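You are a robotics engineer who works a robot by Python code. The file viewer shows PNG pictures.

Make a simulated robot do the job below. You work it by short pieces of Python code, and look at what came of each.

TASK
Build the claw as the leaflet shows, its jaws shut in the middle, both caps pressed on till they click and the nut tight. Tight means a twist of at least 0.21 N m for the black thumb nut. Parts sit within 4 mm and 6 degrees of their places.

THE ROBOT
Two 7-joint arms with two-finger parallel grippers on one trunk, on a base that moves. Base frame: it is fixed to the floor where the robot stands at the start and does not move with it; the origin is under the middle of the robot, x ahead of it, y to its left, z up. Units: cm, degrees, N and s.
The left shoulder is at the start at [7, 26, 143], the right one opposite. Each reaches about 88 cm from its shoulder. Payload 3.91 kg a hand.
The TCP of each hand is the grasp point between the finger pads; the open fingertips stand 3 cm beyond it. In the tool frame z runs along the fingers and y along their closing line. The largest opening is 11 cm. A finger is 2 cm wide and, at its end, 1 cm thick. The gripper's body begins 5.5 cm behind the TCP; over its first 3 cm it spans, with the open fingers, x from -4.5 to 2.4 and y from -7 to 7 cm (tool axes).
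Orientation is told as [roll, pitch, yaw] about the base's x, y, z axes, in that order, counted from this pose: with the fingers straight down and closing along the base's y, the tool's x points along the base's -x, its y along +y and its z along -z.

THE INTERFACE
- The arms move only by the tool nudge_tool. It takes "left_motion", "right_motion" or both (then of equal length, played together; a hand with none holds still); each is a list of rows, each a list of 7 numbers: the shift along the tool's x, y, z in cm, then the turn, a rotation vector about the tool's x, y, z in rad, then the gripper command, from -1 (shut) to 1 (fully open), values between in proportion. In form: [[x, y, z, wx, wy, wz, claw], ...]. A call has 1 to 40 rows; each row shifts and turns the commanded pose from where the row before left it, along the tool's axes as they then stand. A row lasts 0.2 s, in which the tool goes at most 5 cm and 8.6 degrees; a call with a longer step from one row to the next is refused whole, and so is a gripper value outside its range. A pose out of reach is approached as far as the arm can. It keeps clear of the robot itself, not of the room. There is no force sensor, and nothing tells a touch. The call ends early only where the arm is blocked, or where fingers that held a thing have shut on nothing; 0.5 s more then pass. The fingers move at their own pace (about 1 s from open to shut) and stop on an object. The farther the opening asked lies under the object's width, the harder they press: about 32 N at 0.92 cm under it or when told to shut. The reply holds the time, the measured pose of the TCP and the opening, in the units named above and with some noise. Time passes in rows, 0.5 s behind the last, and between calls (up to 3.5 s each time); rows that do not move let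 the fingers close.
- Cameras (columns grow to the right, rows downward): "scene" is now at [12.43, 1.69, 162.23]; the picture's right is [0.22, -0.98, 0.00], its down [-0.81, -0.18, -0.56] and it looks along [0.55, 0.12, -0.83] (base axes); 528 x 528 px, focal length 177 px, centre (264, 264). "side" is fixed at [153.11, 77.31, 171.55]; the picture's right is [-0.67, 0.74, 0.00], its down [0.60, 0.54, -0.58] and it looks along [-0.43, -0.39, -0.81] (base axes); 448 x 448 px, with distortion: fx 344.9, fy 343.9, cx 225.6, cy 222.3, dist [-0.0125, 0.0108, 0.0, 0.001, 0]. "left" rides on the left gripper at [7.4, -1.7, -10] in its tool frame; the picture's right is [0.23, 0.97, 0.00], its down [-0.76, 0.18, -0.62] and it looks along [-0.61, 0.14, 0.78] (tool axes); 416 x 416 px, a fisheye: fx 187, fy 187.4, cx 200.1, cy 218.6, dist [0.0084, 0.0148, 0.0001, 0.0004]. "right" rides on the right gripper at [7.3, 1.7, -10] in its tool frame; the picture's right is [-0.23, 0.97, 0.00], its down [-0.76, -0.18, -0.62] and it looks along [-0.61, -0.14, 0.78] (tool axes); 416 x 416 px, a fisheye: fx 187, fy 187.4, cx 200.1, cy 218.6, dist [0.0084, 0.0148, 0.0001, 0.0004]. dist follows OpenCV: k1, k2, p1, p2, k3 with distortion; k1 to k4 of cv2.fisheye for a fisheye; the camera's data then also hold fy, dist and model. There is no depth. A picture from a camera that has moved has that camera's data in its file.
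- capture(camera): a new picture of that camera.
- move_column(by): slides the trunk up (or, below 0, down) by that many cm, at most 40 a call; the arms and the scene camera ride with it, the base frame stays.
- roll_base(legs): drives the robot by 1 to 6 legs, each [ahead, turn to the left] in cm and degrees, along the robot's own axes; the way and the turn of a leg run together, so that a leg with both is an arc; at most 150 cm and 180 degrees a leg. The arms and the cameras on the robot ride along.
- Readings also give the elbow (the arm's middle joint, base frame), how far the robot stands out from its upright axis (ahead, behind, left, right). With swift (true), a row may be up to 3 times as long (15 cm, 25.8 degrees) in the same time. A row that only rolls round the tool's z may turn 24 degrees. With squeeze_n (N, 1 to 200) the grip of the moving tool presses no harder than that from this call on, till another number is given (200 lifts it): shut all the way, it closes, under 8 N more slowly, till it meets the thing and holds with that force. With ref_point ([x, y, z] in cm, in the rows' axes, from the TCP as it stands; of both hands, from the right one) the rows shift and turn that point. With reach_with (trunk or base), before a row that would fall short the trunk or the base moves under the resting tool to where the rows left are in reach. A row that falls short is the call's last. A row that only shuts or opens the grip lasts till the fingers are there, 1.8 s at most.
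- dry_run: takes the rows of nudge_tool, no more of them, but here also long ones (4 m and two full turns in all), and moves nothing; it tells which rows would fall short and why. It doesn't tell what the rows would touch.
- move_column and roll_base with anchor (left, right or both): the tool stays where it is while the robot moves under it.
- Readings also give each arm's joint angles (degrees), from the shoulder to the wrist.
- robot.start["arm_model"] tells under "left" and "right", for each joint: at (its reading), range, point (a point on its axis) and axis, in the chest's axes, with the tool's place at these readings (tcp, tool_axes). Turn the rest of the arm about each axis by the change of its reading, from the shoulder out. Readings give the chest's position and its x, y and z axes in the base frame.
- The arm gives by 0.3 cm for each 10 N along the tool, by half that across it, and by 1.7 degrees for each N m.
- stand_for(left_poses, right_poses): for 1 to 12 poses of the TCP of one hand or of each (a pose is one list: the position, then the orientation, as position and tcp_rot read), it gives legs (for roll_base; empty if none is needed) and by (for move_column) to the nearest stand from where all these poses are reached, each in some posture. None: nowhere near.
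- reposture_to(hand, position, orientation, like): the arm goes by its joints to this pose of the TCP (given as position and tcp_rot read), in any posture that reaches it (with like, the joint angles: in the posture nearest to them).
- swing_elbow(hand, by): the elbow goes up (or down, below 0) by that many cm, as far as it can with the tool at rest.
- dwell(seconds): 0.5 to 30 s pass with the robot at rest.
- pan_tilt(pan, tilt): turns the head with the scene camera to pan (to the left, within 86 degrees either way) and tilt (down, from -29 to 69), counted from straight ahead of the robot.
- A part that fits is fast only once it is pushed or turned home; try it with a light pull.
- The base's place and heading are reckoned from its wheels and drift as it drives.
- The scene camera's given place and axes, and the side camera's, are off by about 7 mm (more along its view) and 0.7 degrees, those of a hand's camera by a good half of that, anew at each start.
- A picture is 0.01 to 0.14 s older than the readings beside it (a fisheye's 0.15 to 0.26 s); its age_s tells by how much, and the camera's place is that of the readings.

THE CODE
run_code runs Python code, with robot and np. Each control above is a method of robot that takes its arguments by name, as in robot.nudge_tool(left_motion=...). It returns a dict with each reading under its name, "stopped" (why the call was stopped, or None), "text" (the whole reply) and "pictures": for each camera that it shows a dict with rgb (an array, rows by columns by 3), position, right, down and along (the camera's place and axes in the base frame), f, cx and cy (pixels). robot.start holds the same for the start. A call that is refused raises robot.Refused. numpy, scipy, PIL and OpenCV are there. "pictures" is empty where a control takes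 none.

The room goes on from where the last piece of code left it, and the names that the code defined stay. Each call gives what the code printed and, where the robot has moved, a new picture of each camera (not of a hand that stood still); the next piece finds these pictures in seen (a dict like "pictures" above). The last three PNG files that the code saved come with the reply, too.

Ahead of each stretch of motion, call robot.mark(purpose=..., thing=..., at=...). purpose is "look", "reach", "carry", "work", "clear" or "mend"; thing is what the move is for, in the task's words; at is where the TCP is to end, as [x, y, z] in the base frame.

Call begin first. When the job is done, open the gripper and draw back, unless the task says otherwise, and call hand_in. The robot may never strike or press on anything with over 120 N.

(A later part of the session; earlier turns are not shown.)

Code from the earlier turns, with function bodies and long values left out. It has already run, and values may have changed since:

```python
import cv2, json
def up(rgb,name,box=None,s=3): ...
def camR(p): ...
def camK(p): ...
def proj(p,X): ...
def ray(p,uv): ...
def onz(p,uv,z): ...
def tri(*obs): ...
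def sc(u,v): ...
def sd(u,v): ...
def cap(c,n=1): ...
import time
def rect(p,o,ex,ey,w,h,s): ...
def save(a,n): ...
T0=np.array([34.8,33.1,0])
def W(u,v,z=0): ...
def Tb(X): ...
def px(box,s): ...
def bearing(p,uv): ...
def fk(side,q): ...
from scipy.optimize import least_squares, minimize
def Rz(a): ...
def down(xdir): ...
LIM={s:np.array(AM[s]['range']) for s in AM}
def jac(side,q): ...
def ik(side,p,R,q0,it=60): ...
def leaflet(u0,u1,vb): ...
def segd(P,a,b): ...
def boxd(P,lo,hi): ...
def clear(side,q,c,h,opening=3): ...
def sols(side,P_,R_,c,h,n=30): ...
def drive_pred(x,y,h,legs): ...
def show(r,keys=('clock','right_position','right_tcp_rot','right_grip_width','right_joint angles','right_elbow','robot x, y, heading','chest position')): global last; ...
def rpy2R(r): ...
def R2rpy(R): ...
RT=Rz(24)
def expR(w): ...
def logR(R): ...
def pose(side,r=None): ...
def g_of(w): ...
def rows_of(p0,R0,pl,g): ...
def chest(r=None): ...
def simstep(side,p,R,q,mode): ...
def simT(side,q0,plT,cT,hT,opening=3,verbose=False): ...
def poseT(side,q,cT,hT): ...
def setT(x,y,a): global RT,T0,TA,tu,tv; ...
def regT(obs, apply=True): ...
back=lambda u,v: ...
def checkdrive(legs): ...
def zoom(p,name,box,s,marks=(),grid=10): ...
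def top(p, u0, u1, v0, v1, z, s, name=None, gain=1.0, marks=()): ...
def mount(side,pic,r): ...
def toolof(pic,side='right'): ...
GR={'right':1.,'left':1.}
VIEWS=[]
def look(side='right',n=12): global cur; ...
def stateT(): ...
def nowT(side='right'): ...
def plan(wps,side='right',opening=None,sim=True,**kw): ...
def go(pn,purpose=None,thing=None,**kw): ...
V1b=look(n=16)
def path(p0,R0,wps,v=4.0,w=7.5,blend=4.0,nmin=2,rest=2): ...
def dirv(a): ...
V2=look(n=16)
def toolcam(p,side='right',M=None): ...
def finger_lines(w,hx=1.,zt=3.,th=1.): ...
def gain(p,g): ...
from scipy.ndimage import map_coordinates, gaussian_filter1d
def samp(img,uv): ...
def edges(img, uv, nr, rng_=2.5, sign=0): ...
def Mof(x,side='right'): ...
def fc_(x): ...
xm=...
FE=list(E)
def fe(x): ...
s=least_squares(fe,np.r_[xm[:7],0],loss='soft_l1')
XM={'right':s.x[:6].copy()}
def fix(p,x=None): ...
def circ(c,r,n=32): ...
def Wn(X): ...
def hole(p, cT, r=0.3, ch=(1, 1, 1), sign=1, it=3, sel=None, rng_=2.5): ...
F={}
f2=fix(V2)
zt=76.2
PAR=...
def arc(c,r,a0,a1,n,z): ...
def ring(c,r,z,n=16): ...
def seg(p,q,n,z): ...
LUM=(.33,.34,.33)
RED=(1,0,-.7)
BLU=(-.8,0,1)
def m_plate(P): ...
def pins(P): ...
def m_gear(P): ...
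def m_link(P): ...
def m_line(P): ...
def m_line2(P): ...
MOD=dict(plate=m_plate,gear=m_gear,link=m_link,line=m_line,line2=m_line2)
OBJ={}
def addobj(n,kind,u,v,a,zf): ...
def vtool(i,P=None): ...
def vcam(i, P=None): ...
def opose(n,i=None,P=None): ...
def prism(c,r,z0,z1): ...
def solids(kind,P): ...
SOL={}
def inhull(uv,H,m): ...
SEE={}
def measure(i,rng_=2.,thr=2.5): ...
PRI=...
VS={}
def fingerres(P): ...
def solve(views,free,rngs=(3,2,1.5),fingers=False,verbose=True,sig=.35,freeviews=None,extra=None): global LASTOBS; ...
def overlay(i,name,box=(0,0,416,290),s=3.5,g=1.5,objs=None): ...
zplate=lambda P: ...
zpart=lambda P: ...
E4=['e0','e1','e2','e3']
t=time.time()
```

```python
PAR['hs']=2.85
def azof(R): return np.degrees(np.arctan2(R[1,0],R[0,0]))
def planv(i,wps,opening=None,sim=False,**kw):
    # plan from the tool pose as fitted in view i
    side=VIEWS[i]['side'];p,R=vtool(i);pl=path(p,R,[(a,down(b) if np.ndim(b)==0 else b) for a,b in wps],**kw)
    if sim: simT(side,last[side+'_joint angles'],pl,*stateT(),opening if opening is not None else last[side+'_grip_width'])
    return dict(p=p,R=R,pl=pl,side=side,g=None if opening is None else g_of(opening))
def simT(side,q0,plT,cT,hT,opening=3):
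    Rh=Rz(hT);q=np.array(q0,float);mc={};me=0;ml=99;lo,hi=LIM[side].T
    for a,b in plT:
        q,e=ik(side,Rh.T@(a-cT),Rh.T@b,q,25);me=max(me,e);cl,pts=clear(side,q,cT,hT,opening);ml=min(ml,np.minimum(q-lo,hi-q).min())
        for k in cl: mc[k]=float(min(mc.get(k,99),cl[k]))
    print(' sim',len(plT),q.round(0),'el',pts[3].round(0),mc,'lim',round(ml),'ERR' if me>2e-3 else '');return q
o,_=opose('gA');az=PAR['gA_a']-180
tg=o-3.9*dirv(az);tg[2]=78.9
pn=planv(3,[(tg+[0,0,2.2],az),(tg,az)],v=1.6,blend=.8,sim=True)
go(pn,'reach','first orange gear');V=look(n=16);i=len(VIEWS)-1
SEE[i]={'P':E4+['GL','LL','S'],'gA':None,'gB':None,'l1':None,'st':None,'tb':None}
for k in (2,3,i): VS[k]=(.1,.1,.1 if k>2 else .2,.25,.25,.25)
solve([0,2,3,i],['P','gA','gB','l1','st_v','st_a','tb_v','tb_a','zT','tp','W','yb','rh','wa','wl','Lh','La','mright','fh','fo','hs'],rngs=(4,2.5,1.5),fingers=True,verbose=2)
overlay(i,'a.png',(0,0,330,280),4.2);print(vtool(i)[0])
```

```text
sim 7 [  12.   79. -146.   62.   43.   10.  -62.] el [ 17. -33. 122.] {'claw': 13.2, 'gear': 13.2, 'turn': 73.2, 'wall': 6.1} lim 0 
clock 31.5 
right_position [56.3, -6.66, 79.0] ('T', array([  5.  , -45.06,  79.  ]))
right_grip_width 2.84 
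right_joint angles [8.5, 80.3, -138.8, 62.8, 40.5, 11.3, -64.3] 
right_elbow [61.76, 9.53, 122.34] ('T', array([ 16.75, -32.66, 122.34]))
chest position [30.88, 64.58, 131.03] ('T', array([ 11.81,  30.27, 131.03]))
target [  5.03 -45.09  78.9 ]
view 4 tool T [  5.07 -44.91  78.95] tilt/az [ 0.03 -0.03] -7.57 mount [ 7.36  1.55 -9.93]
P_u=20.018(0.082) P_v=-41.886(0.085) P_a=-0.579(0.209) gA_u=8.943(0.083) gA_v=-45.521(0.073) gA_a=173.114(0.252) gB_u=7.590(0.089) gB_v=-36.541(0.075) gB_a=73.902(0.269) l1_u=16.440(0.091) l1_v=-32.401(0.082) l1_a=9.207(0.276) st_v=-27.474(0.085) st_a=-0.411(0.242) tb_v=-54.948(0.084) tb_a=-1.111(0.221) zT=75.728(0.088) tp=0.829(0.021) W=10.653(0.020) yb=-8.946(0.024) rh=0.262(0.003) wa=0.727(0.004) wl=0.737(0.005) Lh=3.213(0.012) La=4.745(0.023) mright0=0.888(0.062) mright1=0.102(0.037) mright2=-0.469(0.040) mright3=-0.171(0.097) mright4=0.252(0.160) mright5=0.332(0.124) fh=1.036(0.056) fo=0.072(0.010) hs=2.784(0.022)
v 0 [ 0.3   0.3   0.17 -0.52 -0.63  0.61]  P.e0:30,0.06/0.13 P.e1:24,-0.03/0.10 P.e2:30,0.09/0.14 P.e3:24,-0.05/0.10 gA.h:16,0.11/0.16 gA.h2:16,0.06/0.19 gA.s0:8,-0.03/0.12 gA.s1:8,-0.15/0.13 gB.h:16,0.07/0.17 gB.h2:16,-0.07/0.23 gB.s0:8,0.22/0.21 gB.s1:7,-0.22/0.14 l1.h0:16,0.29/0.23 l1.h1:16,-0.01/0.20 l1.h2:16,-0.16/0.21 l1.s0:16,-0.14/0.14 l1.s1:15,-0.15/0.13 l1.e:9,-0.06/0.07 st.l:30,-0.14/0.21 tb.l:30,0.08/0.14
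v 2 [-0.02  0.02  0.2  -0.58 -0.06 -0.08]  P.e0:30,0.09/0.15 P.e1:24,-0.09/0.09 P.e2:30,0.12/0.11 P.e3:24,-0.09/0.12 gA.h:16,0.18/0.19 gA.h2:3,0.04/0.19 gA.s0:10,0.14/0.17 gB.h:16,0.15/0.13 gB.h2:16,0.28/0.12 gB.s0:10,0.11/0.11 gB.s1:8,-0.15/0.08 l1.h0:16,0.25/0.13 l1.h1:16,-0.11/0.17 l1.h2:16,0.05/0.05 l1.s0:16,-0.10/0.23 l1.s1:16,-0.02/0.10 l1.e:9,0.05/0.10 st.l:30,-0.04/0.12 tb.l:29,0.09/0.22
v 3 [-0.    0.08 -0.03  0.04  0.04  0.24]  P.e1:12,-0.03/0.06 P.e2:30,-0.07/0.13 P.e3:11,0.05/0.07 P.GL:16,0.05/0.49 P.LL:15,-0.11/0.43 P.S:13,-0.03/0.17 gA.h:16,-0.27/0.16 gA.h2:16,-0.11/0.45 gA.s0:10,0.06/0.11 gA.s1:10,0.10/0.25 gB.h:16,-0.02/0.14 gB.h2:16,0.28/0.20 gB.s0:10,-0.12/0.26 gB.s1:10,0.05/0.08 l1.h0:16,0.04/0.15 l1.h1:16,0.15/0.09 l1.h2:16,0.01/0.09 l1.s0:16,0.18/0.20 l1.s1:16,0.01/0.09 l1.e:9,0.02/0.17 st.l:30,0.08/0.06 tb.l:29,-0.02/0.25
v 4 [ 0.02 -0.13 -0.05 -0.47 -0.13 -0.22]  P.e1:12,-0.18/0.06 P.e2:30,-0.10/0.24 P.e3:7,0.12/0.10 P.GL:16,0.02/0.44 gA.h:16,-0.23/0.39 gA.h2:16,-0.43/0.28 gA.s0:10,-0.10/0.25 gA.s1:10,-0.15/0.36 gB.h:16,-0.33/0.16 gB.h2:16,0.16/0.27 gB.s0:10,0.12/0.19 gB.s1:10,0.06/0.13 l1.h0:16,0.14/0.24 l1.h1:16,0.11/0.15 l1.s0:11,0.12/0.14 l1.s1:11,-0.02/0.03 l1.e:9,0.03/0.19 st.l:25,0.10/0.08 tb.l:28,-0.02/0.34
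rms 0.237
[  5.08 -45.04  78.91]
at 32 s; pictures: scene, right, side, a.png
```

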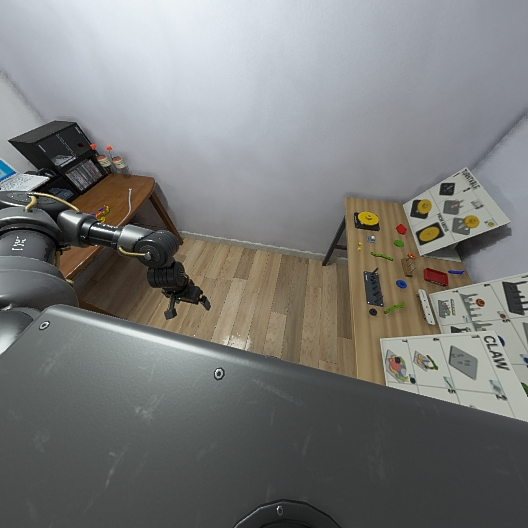

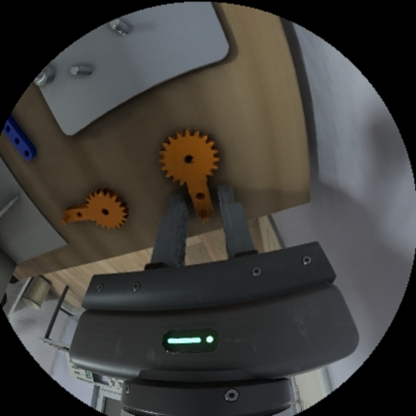

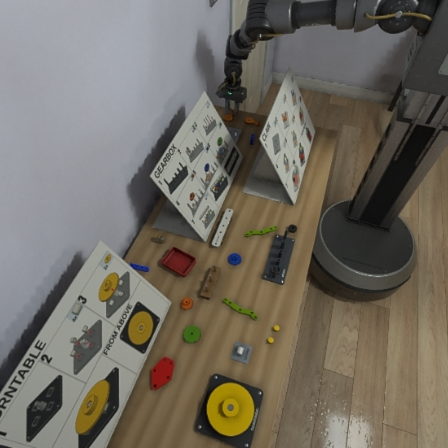

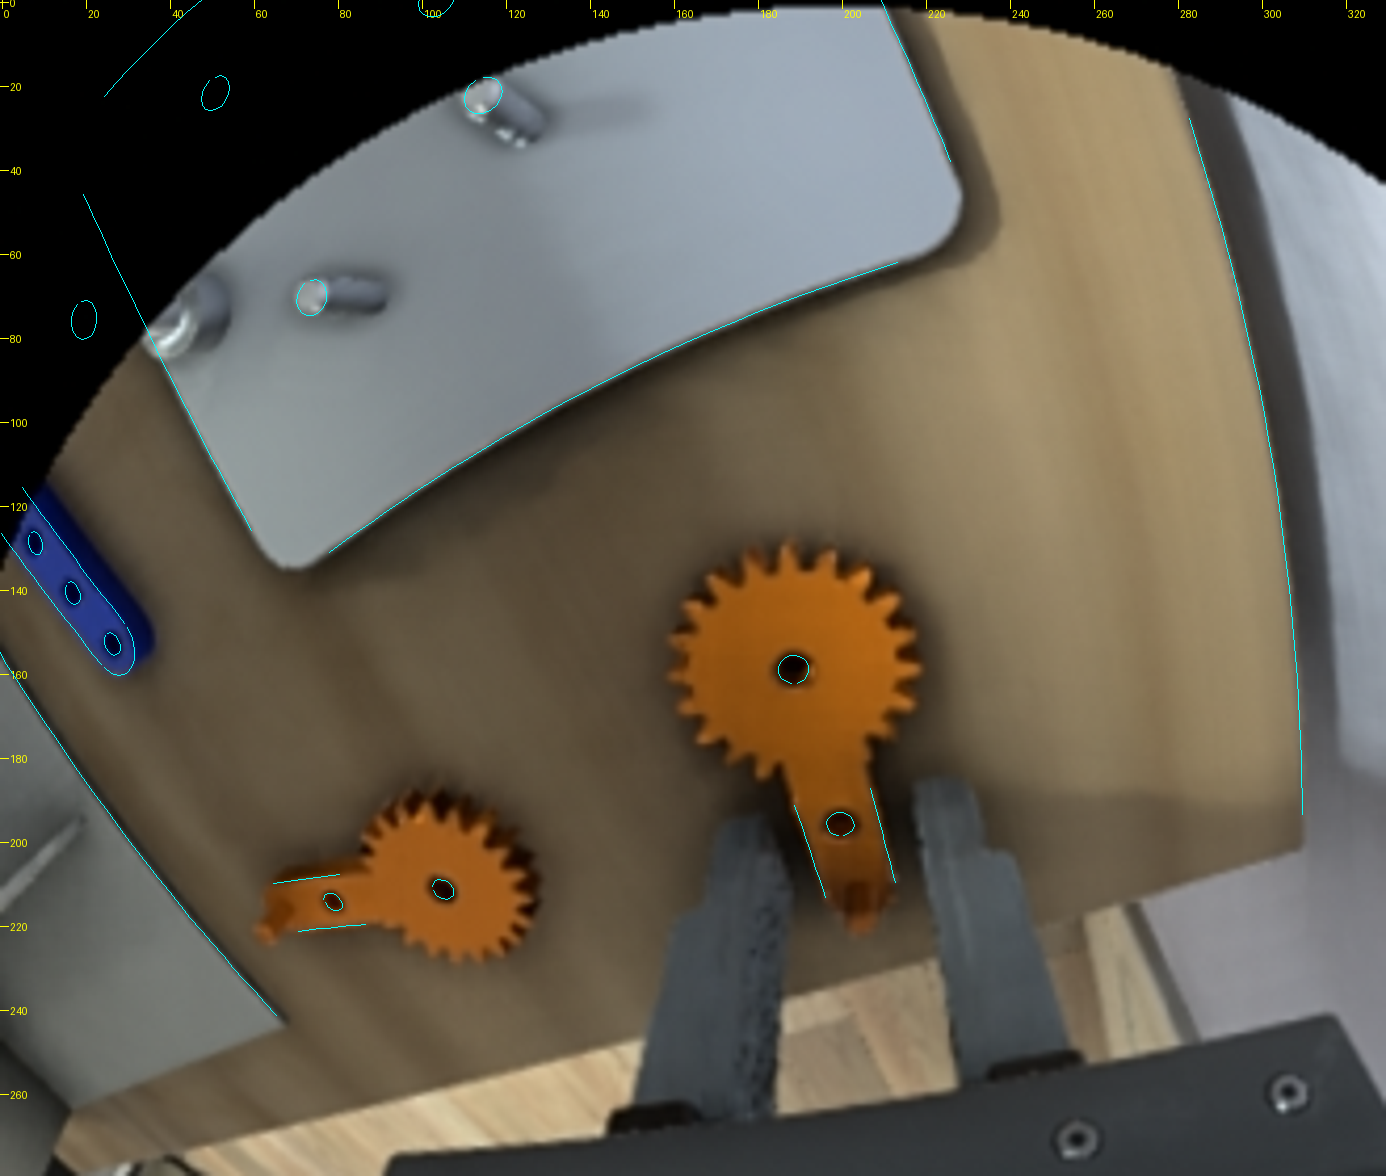

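```python
def grip(w,side='right',extra=0,**kw):
    GR[side]=-1. if w is None else g_of(w)
    r=robot.nudge_tool(**{side+'_motion':[[0,0,0,0,0,0,GR[side]]]*(1+extra)},**kw);show(r,('clock',side+'_position',side+'_grip_width'));return r
robot.mark(purpose='reach',thing='first orange gear',at=W(*tg).round(1).tolist())
grip(None);V=look(n=16);i=len(VIEWS)-1
addobj('gA2','gear',PAR['gA_u'],PAR['gA_v'],PAR['gA_a'],zpart)
SEE[i]={'P':E4+['GL','LL','S'],'gA2':None,'gB':None,'l1':None,'st':None,'tb':None};VS[i]=(.1,.1,.1,.25,.25,.25)
for k in range(6):PAR['v%d_%d'%(i,k)]=0
solve([i],['gA2'],rngs=(4,2.5,1.5),verbose=2)
for k in(i-1,i): a,R=vtool(k);print(a.round(3).tolist(),np.degrees(R[:2,2]),azof(R))
overlay(i,'a.png',(130,110,270,250),8);
```

```text
clock 32.3 
right_position [56.28, -6.66, 79.0] ('T', array([  4.98, -45.05,  79.  ]))
right_grip_width 1.29 
view 5 tool T [  5.05 -44.89  78.95] tilt/az [-0.01 -0.04] -7.58 mount [ 7.37  1.54 -9.92]
gA2_u=8.951(0.012) gA2_v=-45.491(0.015) gA2_a=174.371(0.380)
v 5 [ 0.02 -0.13 -0.06 -0.45 -0.16 -0.19]  P.e1:12,-0.17/0.06 P.e2:30,-0.09/0.21 P.e3:6,0.28/0.10 P.GL:15,-0.01/0.53 gA2.h:16,-0.30/0.38 gA2.h2:16,-0.52/0.29 gB.h:16,-0.38/0.17 gB.h2:16,-0.03/0.19 gB.s0:10,0.16/0.28 gB.s1:10,0.17/0.10 l1.h0:16,0.10/0.20 l1.h1:16,0.17/0.16 l1.s0:11,0.13/0.16 l1.s1:11,-0.01/0.04 l1.e:9,0.12/0.26 st.l:25,0.07/0.09 tb.l:28,-0.04/0.34
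rms 0.318
[5.083, -45.039, 78.907] [ 0.16 -0.51] -7.790571035215267
[5.068, -45.027, 78.892] [ 0.15 -0.49] -7.768236074723941
at 32 s; pictures: scene, right, side, a.png
```

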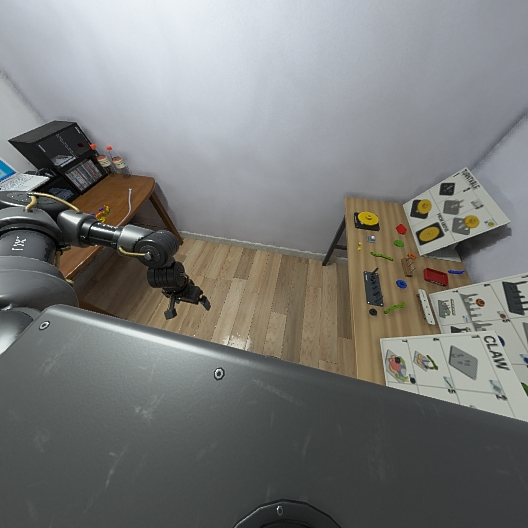

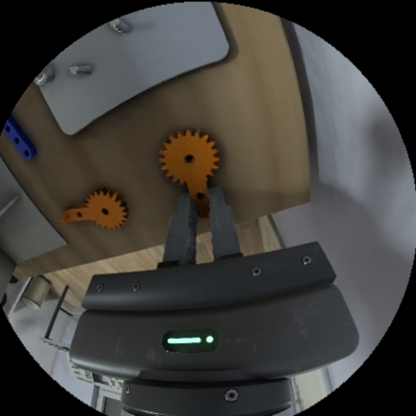

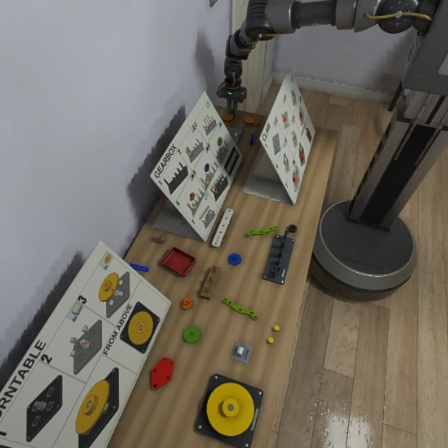

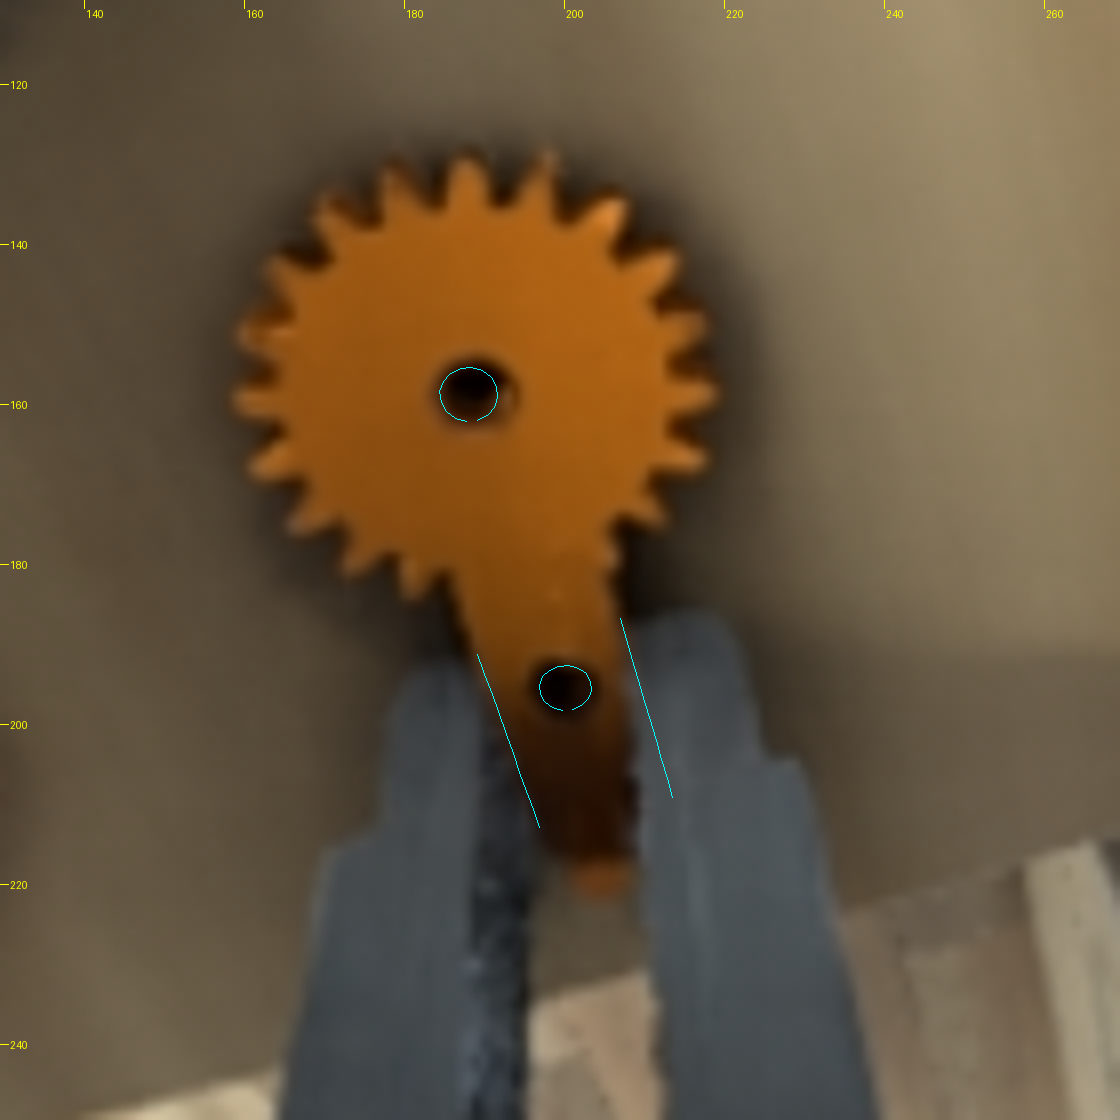

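```python
def hold(n,src,i):
    o,Ro=opose(src,i);a,R=vtool(i);R=R@np.diag([1.,-1,-1]);t=R.T@(o-a);Rr=R.T@Ro;az=azof(Rr);w=np.degrees(logR(Rr@Rz(az).T))
    addobj(n,OBJ[src][0],t[0],t[1],az,'tool');PAR[n+'_z']=float(t[2]);PAR[n+'_rx'],PAR[n+'_ry']=float(w[0]),float(w[1]);print('held',t,az,w)
def tool_for(n,o,az):
    # tool pose that puts held object n level at o with yaw az
    Rr=expR(np.radians([PAR[n+'_rx'],PAR[n+'_ry'],0]))@Rz(PAR[n+'_a']);R=Rz(az)@Rr.T
    return np.array(o,float)-R@[PAR[n+'_u'],PAR[n+'_v'],PAR[n+'_z']],R@np.diag([1.,-1,-1])
def pinT(k,z=0,pl='P'):
    o,R=opose(pl);return o+R@[*pins(PAR)[k],z]
PAR['gA2_a']=172.5;hold('hA','gA2',i);iGA=i
azL=-90-30-.6
a0,R0_=vtool(i);zh=PAR['hp']+PAR['tg']+.6
t1=tool_for('hA',pinT('GL',zh)+3.3*dirv(azL),azL)
pn=planv(i,[(a0+[0,0,4],R0_),t1],v=2.5,blend=1.5,sim=True);print(t1[0],azof(t1[1]))
```

```text
held [ 3.9   0.08 -2.38] -179.7300047957873 [ 0.47  0.22 -0.  ]
 sim 15 [  28.   91. -127.   69.    9.   22. -147.] el [ 17. -34. 128.] {'claw': 13.9, 'gear': 5.4, 'turn': 69.5, 'wall': 3.9} lim 8 
[ 14.37 -48.1   82.02] 59.13088791354928
at 32 s; pictures: none, as the robot has not moved
```

```python
t1=tool_for('hA',pinT('GL',zh)+[-3.1,-.4,0],azL)
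pn=planv(i,[(a0+[0,0,3.2],R0_),t1],v=2.5,blend=1.5,sim=True)
go(pn,'carry','first orange gear');V=look(n=16);i=len(VIEWS)-1
SEE[i]={'P':None,'hA':[],'gB':None,'l1':None,'st':None,'tb':None};VS[i]=(.12,.12,.1,.3,.3,.3)
solve([i],[],rngs=(6,3,1.5),verbose=2)
a,R=vtool(i);print(a,t1[0],np.degrees(logR(R@t1[1].T)))
overlay(i,'a.png',(0,0,416,290),3.5);zoom(gain(V,1.4),'b.png',(140,30,330,220),7);
```

```text
sim 14 [  28.   93. -128.   75.   10.   17. -148.] el [ 17. -34. 129.] {'claw': 12.8, 'gear': 7.0, 'turn': 71.0, 'wall': 5.8} lim 7 
clock 35.2 
right_position [63.72, -3.99, 82.15] ('T', array([ 12.86, -45.75,  82.15]))
right_grip_width 1.29 
right_joint angles [16.1, 92.5, -116.2, 75.0, 10.6, 17.7, -148.3] 
right_elbow [62.4, 8.49, 129.47] ('T', array([ 16.89, -33.87, 129.47]))
chest position [30.9, 64.53, 131.02] ('T', array([ 11.81,  30.22, 131.02]))
target [ 12.95 -45.66  82.02]
view 6 tool T [ 12.83 -45.65  82.23] tilt/az [0.11 0.43] 59.39 mount [  7.42   1.64 -10.03]

v 6 [ 0.06  0.11 -0.1  -0.64 -0.05  0.11]  P.e0:30,-0.02/0.11 P.e1:24,-0.41/0.16 P.e2:15,-0.11/0.19 P.e3:24,0.01/0.13 P.GR:16,0.21/0.66 P.GL:16,0.49/0.45 P.LR:16,0.20/0.41 P.LL:16,0.21/0.54 P.S:15,-0.05/0.40 gB.h:16,-0.20/0.23 gB.h2:16,-0.14/0.17 gB.s0:10,0.16/0.13 gB.s1:8,-0.02/0.05 l1.h0:16,-0.38/0.26 l1.h1:16,-0.27/0.11 l1.h2:16,-0.36/0.21 l1.s0:16,0.19/0.18 l1.s1:13,0.17/0.05 l1.e:9,0.25/0.11 st.l:17,-0.29/0.07 tb.l:13,0.24/0.29
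rms 0.375
[ 12.88 -45.54  82.13] [ 12.95 -45.66  82.02] [-0.15  0.35  0.37]
at 35 s; pictures: scene, right, side, a.png, b.png
```

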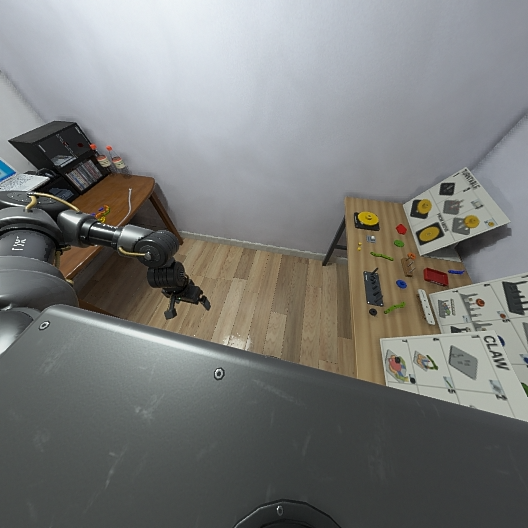

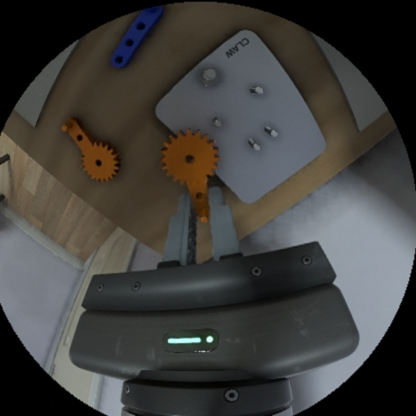

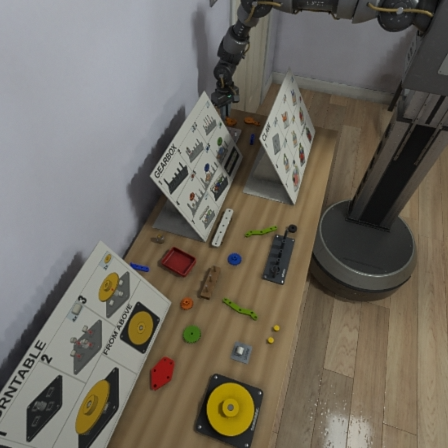

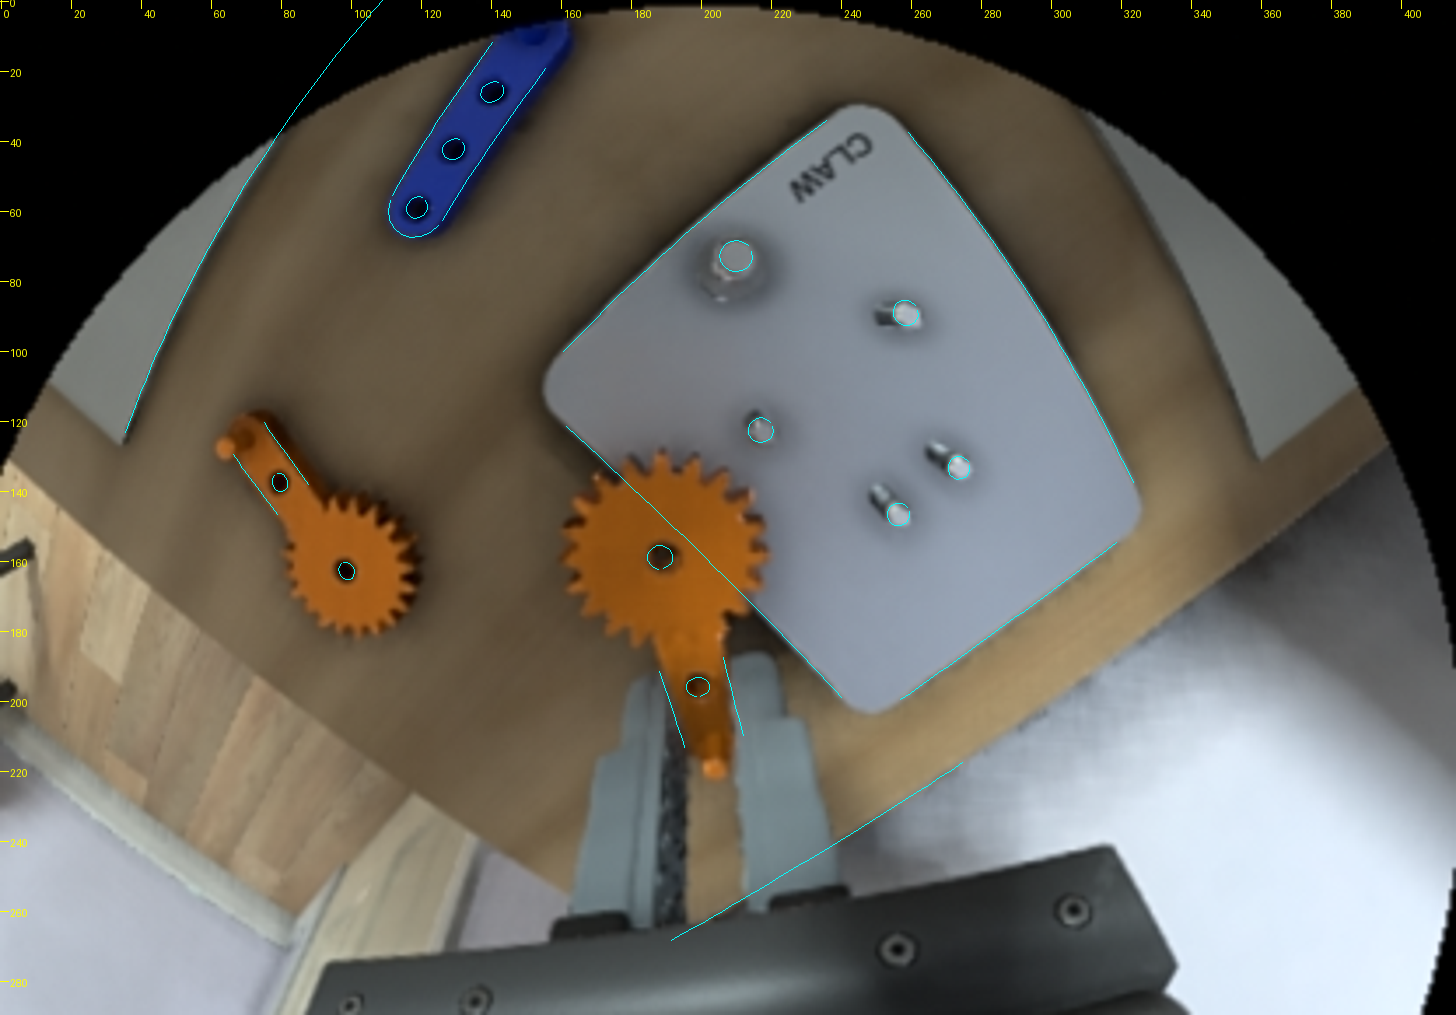

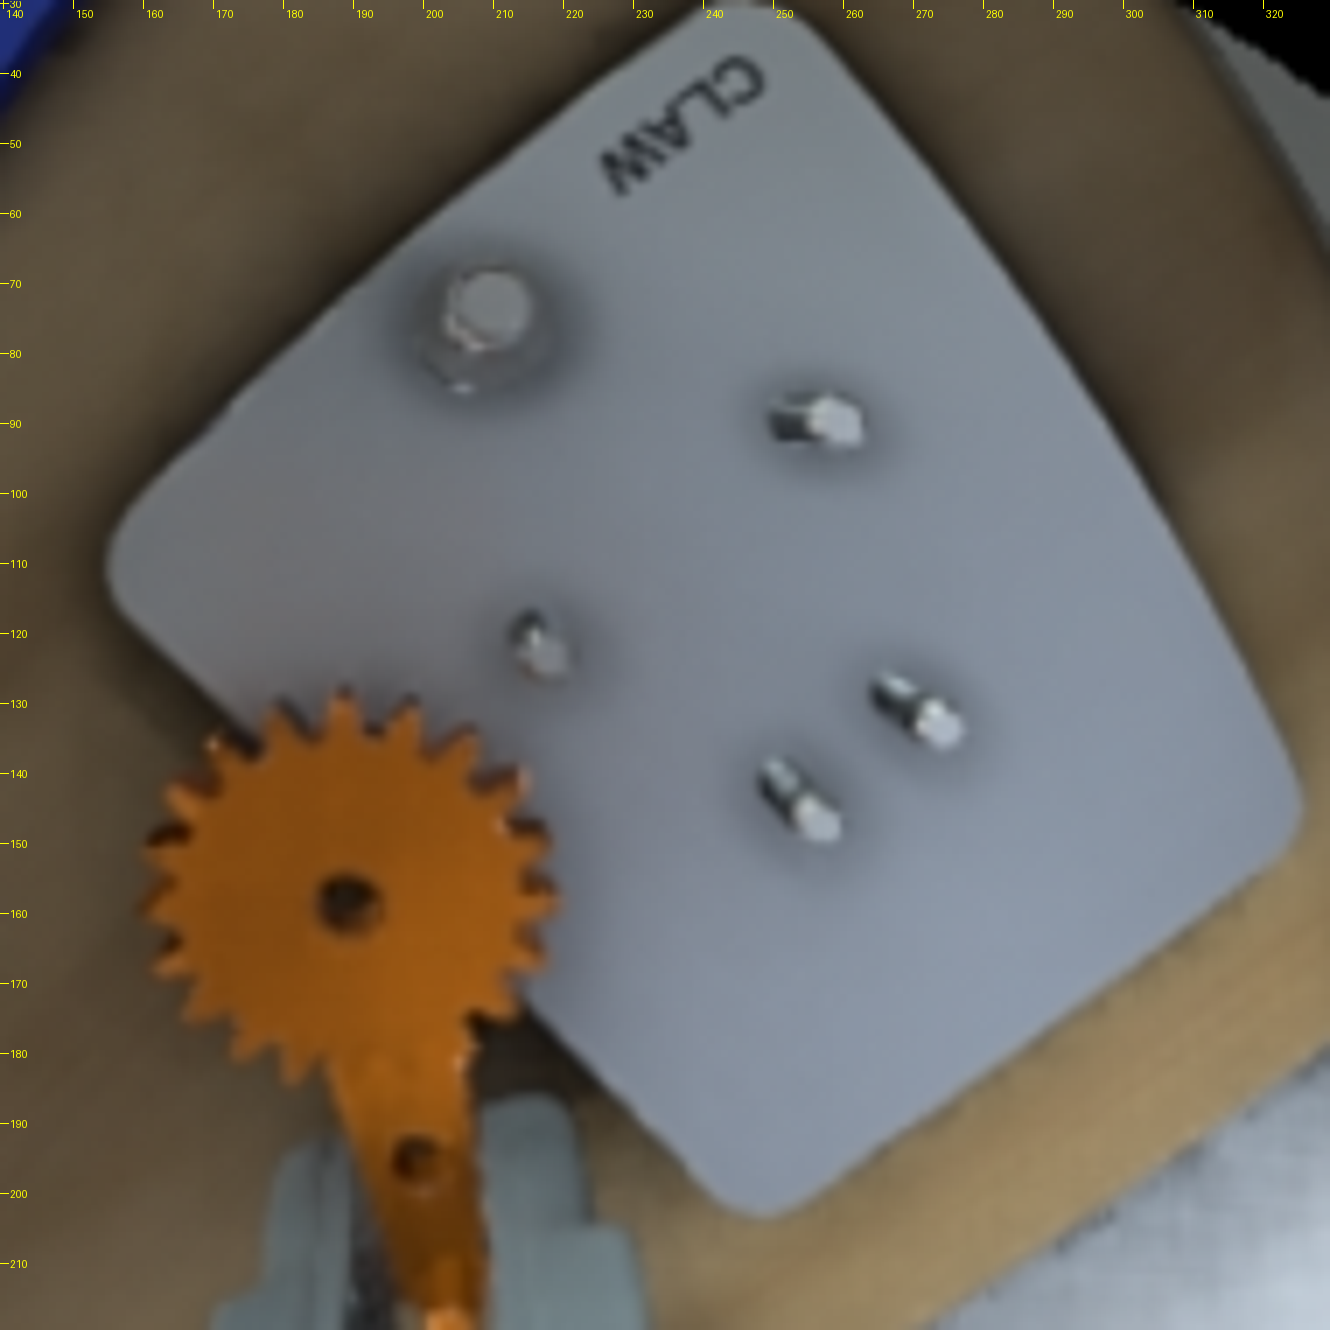

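```python
from scipy.ndimage import gaussian_filter
PAR.update(tw0=.19,tw1=.155,tw2=.06,bl=.8)
def stadium(p,q,r,n=10):
    a=np.degrees(np.arctan2(q[1]-p[1],q[0]-p[0]));A_=arc(q,r,a-90,a+90,n,0)[0];B_=arc(p,r,a+90,a+270,n,0)[0]
    return np.vstack([A_,np.linspace(A_[-1],B_[0],6)[1:-1],B_,np.linspace(B_[-1],A_[0],6)[1:-1]])
def sh_gear(P):
    pts=[]
    for k in range(20):
        pr=[(P['rr'],-P['tw0']),(2.0,-P['tw1']),(P['rt'],-P['tw2']),(P['rt'],P['tw2']),(2.0,P['tw1']),(P['rr'],P['tw0'])]
        pts.append(np.c_[pr,np.zeros(6)]@Rz(4.5+18*k).T)
    return dict(polys=[np.vstack(pts),stadium((0,0),(P['La'],0),P['wa'])],th=P['tg'],mask=[prism((0,0),.42,0,0),prism((P['Lh'],0),.36,0,0),prism((P['La'],0),.33,0,P['hgp'])],holes=[])
def sh_link(P):
    return dict(polys=[stadium((0,0),(P['La'],0),P['wl'])],th=P['tg'],mask=[prism((P['La']*k/3,0),.36,0,0) for k in range(3)]+[prism((P['La'],0),.35,0,P['hlp'])],holes=[])
SH=dict(gear=sh_gear,link=sh_link)
def raster(polys,box,ss):
    im=np.zeros(((box[3]-box[1])*ss,(box[2]-box[0])*ss),np.uint8)
    for uv in polys: cv2.fillPoly(im,[np.round((((uv-box[:2]+.5)*ss)-.5)*16).astype(np.int32)],255,cv2.LINE_8,4)
    return im
def occluders(i,n):
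    c=vcam(i);a,R=vtool(i);w=VIEWS[i]['read'][VIEWS[i]['side']+'_grip_width']/2+.07;occ=[];z0=opose(n,i)[0][2]
    for s in(-1,1):
        for t,za,zb in[(1.0,3,1),(1.45,1.2,-2),(1.45,-2,-5.5)]: occ.append(proj(c,a+np.array([[x,s*y,z] for x in(-1.03,1.03) for y in(w,w+t) for z in(za,zb)])@R.T))
    for y in range(-7,7,2): occ.append(proj(c,a+np.array([[x,yy,z] for x in(-2,2) for yy in(y,y+2) for z in(-5.4,-9)])@R.T))
    for m in SEE[i]:
        if m==n: continue
        o,Ro=opose(m,i)
        for S_ in solids(OBJ[m][0],PAR):
            X=o+S_@Ro.T
            if X[:,2].max()>z0-.3: occ.append(proj(c,X))
    return occ
def rfit(items,free,name=None,ss=8,gam=1.,verbose=True,win=5,outer=2):
    # items: list of (view, object); region fit with local colours
    names=[]
    for f in free: names+=[f+'_u',f+'_v',f+'_a'] if f in OBJ else [f]
    stp=np.array([.3 if n.endswith(('_a','_rx','_ry')) else (.05 if n=='bl' else .015) for n in names])
    for it in range(outer):
        D=[]
        for i,n in items:
            c=vcam(i);o,Ro=opose(n,i);S_=SH[OBJ[n][0]](PAR);al=np.vstack([proj(c,o+(p_+[0,0,dz])@Ro.T) for p_ in S_['polys'] for dz in(0,-S_['th'])])
            box=np.clip(np.r_[np.floor(al.min(0))-8,np.ceil(al.max(0))+9],0,416).astype(int);I=(c['rgb'][box[1]:box[3],box[0]:box[2]]/128.)**gam*128/gam
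            hl=[cv2.convexHull(h.astype(np.float32))[:,0] for h in occluders(i,n)];M=cv2.dilate(raster(hl,box,1),np.ones((3,3)))|raster([cv2.convexHull(proj(c,o+m@Ro.T).astype(np.float32))[:,0] for m in S_['mask']],box,1)
            U,Vv=np.meshgrid(np.arange(box[0],box[2]),np.arange(box[1],box[3]));Wt=(M==0)&(np.hypot(U-c['cx'],Vv-c['cy'])<212)
            D.append([i,n,c,box,I,Wt.astype(float)])
        def cover(P,d):
            i,n,c,box=d[:4];o,Ro=opose(n,i,P);S_=SH[OBJ[n][0]](P);tp_=[proj(c,o+p_@Ro.T) for p_ in S_['polys']];bt=[proj(c,o+(p_-[0,0,S_['th']])@Ro.T) for p_ in S_['polys']]
            T_=raster(tp_,box,ss);A_=raster([a+f*(b-a) for a,b in zip(tp_,bt) for f in np.linspace(0,1,14)],box,ss)
            dn=lambda m:gaussian_filter(cv2.resize(m.astype(np.float32)/255,None,fx=1/ss,fy=1/ss,interpolation=cv2.INTER_AREA).astype(float),abs(P['bl']))
            H_=raster([proj(c,o+h@Ro.T) for h in S_['holes']],box,ss)
            return dn(A_),dn(T_),dn(H_)
        for d in D:
            A_,T_,H_=cover(PAR,d);b1=gaussian_filter(A_,2.);b2=gaussian_filter(T_-H_,2.);d[5]=d[5]*((b1>.04)&(b2<.97))
        def resid(x,img=False):
            P=dict(PAR);P.update(zip(names,x));out=[];ims=[]
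            for d in D:
                A_,T_,H_=cover(P,d);B=np.stack([1-A_,A_-T_,T_-H_,(1-A_)*gaussian_filter(A_,3)*2]+([H_] if H_.any() else []),-1);Wt=d[5];I=d[4];k=B.shape[-1]
                G=gaussian_filter(Wt[...,None,None]*B[...,:,None]*B[...,None,:],(win,win,0,0),truncate=3)+2e-5*np.diag([1,1,1,20,1][:k]);b=gaussian_filter(Wt[...,None,None]*B[...,:,None]*I[...,None,:],(win,win,0,0),truncate=3)
                Mo=(B[...,None]*np.linalg.solve(G,b)).sum(2);out.append((Mo-I)[Wt>0].ravel());ims.append(np.hstack([I,Mo*Wt[...,None],(100+4*(Mo-I))*Wt[...,None]]))
            return ims if img else np.concatenate(out)
        x=np.array([PAR[n] for n in names])
        for k in range(6):
            r_=resid(x);J=np.stack([(resid(x+np.eye(len(x))[j]*stp)-resid(x-np.eye(len(x))[j]*stp))/2 for j in range(len(x))],1);w=1/np.sqrt(1+(r_/6)**2)
            H=J.T@(J*w[:,None]);dx=-np.linalg.solve(H+1e-4*np.trace(H)/len(x)*np.eye(len(x)),J.T@(r_*w));x=x+np.clip(dx,-5,5)*stp
            if abs(dx).max()<.1:break
        PAR.update(zip(names,map(float,x)))
    if verbose: print('rfit',' '.join('%s=%.3f'%(n,PAR[n]) for n in names),'rms %.2f'%resid(x).std())
    if name:
        ims=resid(x,True);wd=max(m.shape[1] for m in ims);im=np.vstack([np.pad(m,((0,0),(0,wd-m.shape[1]),(0,0))) for m in ims]);s_=min(1500/wd,1300/im.shape[0]);save(cv2.resize(im*1.4,None,fx=s_,fy=s_,interpolation=cv2.INTER_CUBIC),name)
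addobj('gs','line',29.7,-43,89.4,lambda P:P['zT']+.2);PAR['gs_a']=-90.6
for k in(0,2,6): SEE[k]['gs']=None
BASE=['P','gA','gB','l1','st_v','st_a','tb_v','tb_a','gs_u','gs_a','zT','tp','W','yb','yf','rh','wa','wl','Lh','La','mright','fh','fo','hs','a','b','c','d','hp','rp','rs']
solve([0,2,3,4,6],BASE,rngs=(4,2,1.5),fingers=True,verbose=2)
solve([5],[],rngs=(2,1.5));t=time.time()
rfit([(3,'gA'),(4,'gA')],['gA','rt','rr','tw0','tw1','tw2','wa','bl'],'a.png');print(time.time()-t)
for k in(2,3,4): rfit([(k,'gA')],['gA'],outer=1)
rfit([(5,'gA2')],['gA2']);hold('hA','gA2',5);rfit([(6,'hA')],['hA'],'b.png')
```

```text
P_u=19.967(0.077) P_v=-41.973(0.073) P_a=-0.621(0.191) gA_u=8.923(0.081) gA_v=-45.529(0.065) gA_a=173.078(0.237) gB_u=7.564(0.089) gB_v=-36.549(0.079) gB_a=73.836(0.241) l1_u=16.408(0.081) l1_v=-32.452(0.099) l1_a=8.982(0.234) st_v=-27.518(0.123) st_a=-0.597(0.216) tb_v=-54.921(0.099) tb_a=-0.968(0.204) gs_u=29.934(0.119) gs_a=-90.203(0.224) zT=75.797(0.129) tp=0.779(0.018) W=10.621(0.069) yb=-8.859(0.058) yf=4.376(0.030) rh=0.270(0.003) wa=0.726(0.006) wl=0.727(0.006) Lh=3.209(0.023) La=4.739(0.035) mright0=0.941(0.056) mright1=0.112(0.035) mright2=-0.433(0.038) mright3=-0.141(0.093) mright4=0.016(0.139) mright5=0.353(0.123) fh=1.029(0.051) fo=0.072(0.010) hs=2.887(0.032) a=2.009(0.015) b=0.903(0.011) c=3.417(0.025) d=3.032(0.023) hp=1.757(0.019) rp=0.258(0.004) rs=0.328(0.007)
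v 0 [ 0.28  0.27  0.14 -0.47 -0.8   0.61]  P.e0:30,-0.01/0.13 P.e1:24,0.03/0.10 P.e2:30,0.09/0.14 P.e3:24,-0.07/0.10 gA.h:16,0.15/0.15 gA.h2:16,0.10/0.20 gA.s0:8,-0.04/0.12 gA.s1:8,-0.14/0.13 gB.h:16,0.12/0.16 gB.h2:16,-0.03/0.21 gB.s0:8,0.16/0.21 gB.s1:7,-0.16/0.14 l1.h0:16,0.33/0.26 l1.h1:16,0.03/0.24 l1.h2:16,-0.11/0.24 l1.s0:16,-0.09/0.13 l1.s1:15,-0.27/0.13 l1.e:9,-0.08/0.10 st.l:30,-0.16/0.20 tb.l:30,0.04/0.14 gs.l:30,-0.12/0.25
v 2 [-0.   -0.    0.19 -0.52 -0.06 -0.09]  P.e0:30,0.04/0.16 P.e1:24,0.02/0.09 P.e2:30,0.10/0.11 P.e3:24,-0.08/0.11 gA.h:16,0.24/0.16 gA.h2:3,0.06/0.20 gA.s0:10,0.12/0.17 gB.h:16,0.19/0.13 gB.h2:16,0.33/0.11 gB.s0:10,0.04/0.11 gB.s1:8,-0.10/0.07 l1.h0:16,0.31/0.17 l1.h1:16,-0.05/0.19 l1.h2:16,0.12/0.10 l1.s0:16,-0.07/0.22 l1.s1:16,-0.15/0.11 l1.e:9,0.04/0.13 st.l:30,-0.06/0.11 tb.l:29,0.06/0.23 gs.l:30,-0.07/0.25
v 3 [-0.01  0.07  0.01  0.1   0.06  0.24]  P.e1:12,0.03/0.07 P.e2:30,0.01/0.14 P.e3:11,0.06/0.06 P.GL:16,-0.10/0.26 P.LL:16,-0.28/0.41 P.S:11,0.18/0.18 gA.h:16,-0.18/0.16 gA.h2:16,-0.04/0.46 gA.s0:10,0.05/0.11 gA.s1:10,0.10/0.25 gB.h:16,0.05/0.20 gB.h2:16,0.33/0.23 gB.s0:10,-0.18/0.24 gB.s1:10,0.08/0.08 l1.h0:16,0.11/0.15 l1.h1:16,0.22/0.10 l1.h2:16,0.08/0.13 l1.s0:16,0.11/0.20 l1.s1:16,-0.05/0.08 l1.e:9,-0.04/0.16 st.l:30,0.13/0.05 tb.l:29,-0.04/0.25
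v 4 [-0.02 -0.13 -0.01 -0.37 -0.14 -0.24]  P.e1:12,-0.09/0.06 P.e2:30,-0.06/0.22 P.e3:7,0.07/0.10 P.GL:16,-0.09/0.37 gA.h:16,-0.15/0.37 gA.h2:16,-0.36/0.33 gA.s0:10,-0.08/0.26 gA.s1:10,-0.16/0.37 gB.h:16,-0.27/0.12 gB.h2:16,0.22/0.29 gB.s0:10,0.05/0.19 gB.s1:10,0.07/0.13 l1.h0:16,0.21/0.25 l1.h1:16,0.18/0.17 l1.s0:11,0.00/0.14 l1.s1:11,-0.05/0.03 l1.e:9,-0.03/0.19 st.l:25,0.21/0.05 tb.l:28,-0.04/0.33
v 6 [ 0.04  0.06 -0.09 -0.27  0.14  0.05]  P.e0:30,0.01/0.06 P.e1:24,0.00/0.18 P.e2:15,-0.13/0.19 P.e3:24,0.03/0.13 P.GR:16,-0.02/0.46 P.GL:16,0.37/0.42 P.LR:16,0.09/0.43 P.LL:16,0.11/0.54 P.S:15,-0.28/0.65 gB.h:16,-0.15/0.21 gB.h2:16,-0.08/0.13 gB.s0:10,0.19/0.15 gB.s1:8,-0.11/0.05 l1.h0:16,-0.32/0.22 l1.h1:16,-0.17/0.11 l1.h2:16,-0.26/0.24 l1.s0:16,0.08/0.19 l1.s1:13,0.09/0.05 l1.e:9,0.24/0.14 st.l:17,-0.12/0.10 tb.l:15,0.26/0.29 gs.l:16,0.21/0.11
rms 0.26

v 5 [-0.01 -0.12  0.   -0.45 -0.14 -0.24] 
rms 0.311
rfit gA_u=8.897 gA_v=-45.516 gA_a=172.956 rt=2.183 rr=1.753 tw0=0.173 tw1=0.136 tw2=0.067 wa=0.707 bl=0.723 rms 3.94
5.150454998016357
rfit gA_u=8.881 gA_v=-45.556 gA_a=173.017 rms 3.40
rfit gA_u=8.906 gA_v=-45.524 gA_a=172.944 rms 3.77
rfit gA_u=8.894 gA_v=-45.513 gA_a=172.949 rms 3.99
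rfit gA2_u=8.897 gA2_v=-45.519 gA2_a=172.401 rms 3.92
held [ 3.88  0.04 -2.37] -179.77918386682458 [ 0.47  0.19 -0.  ]
rfit hA_u=3.875 hA_v=0.022 hA_a=-180.088 rms 5.06
at 35 s; pictures: a.png, b.png
```

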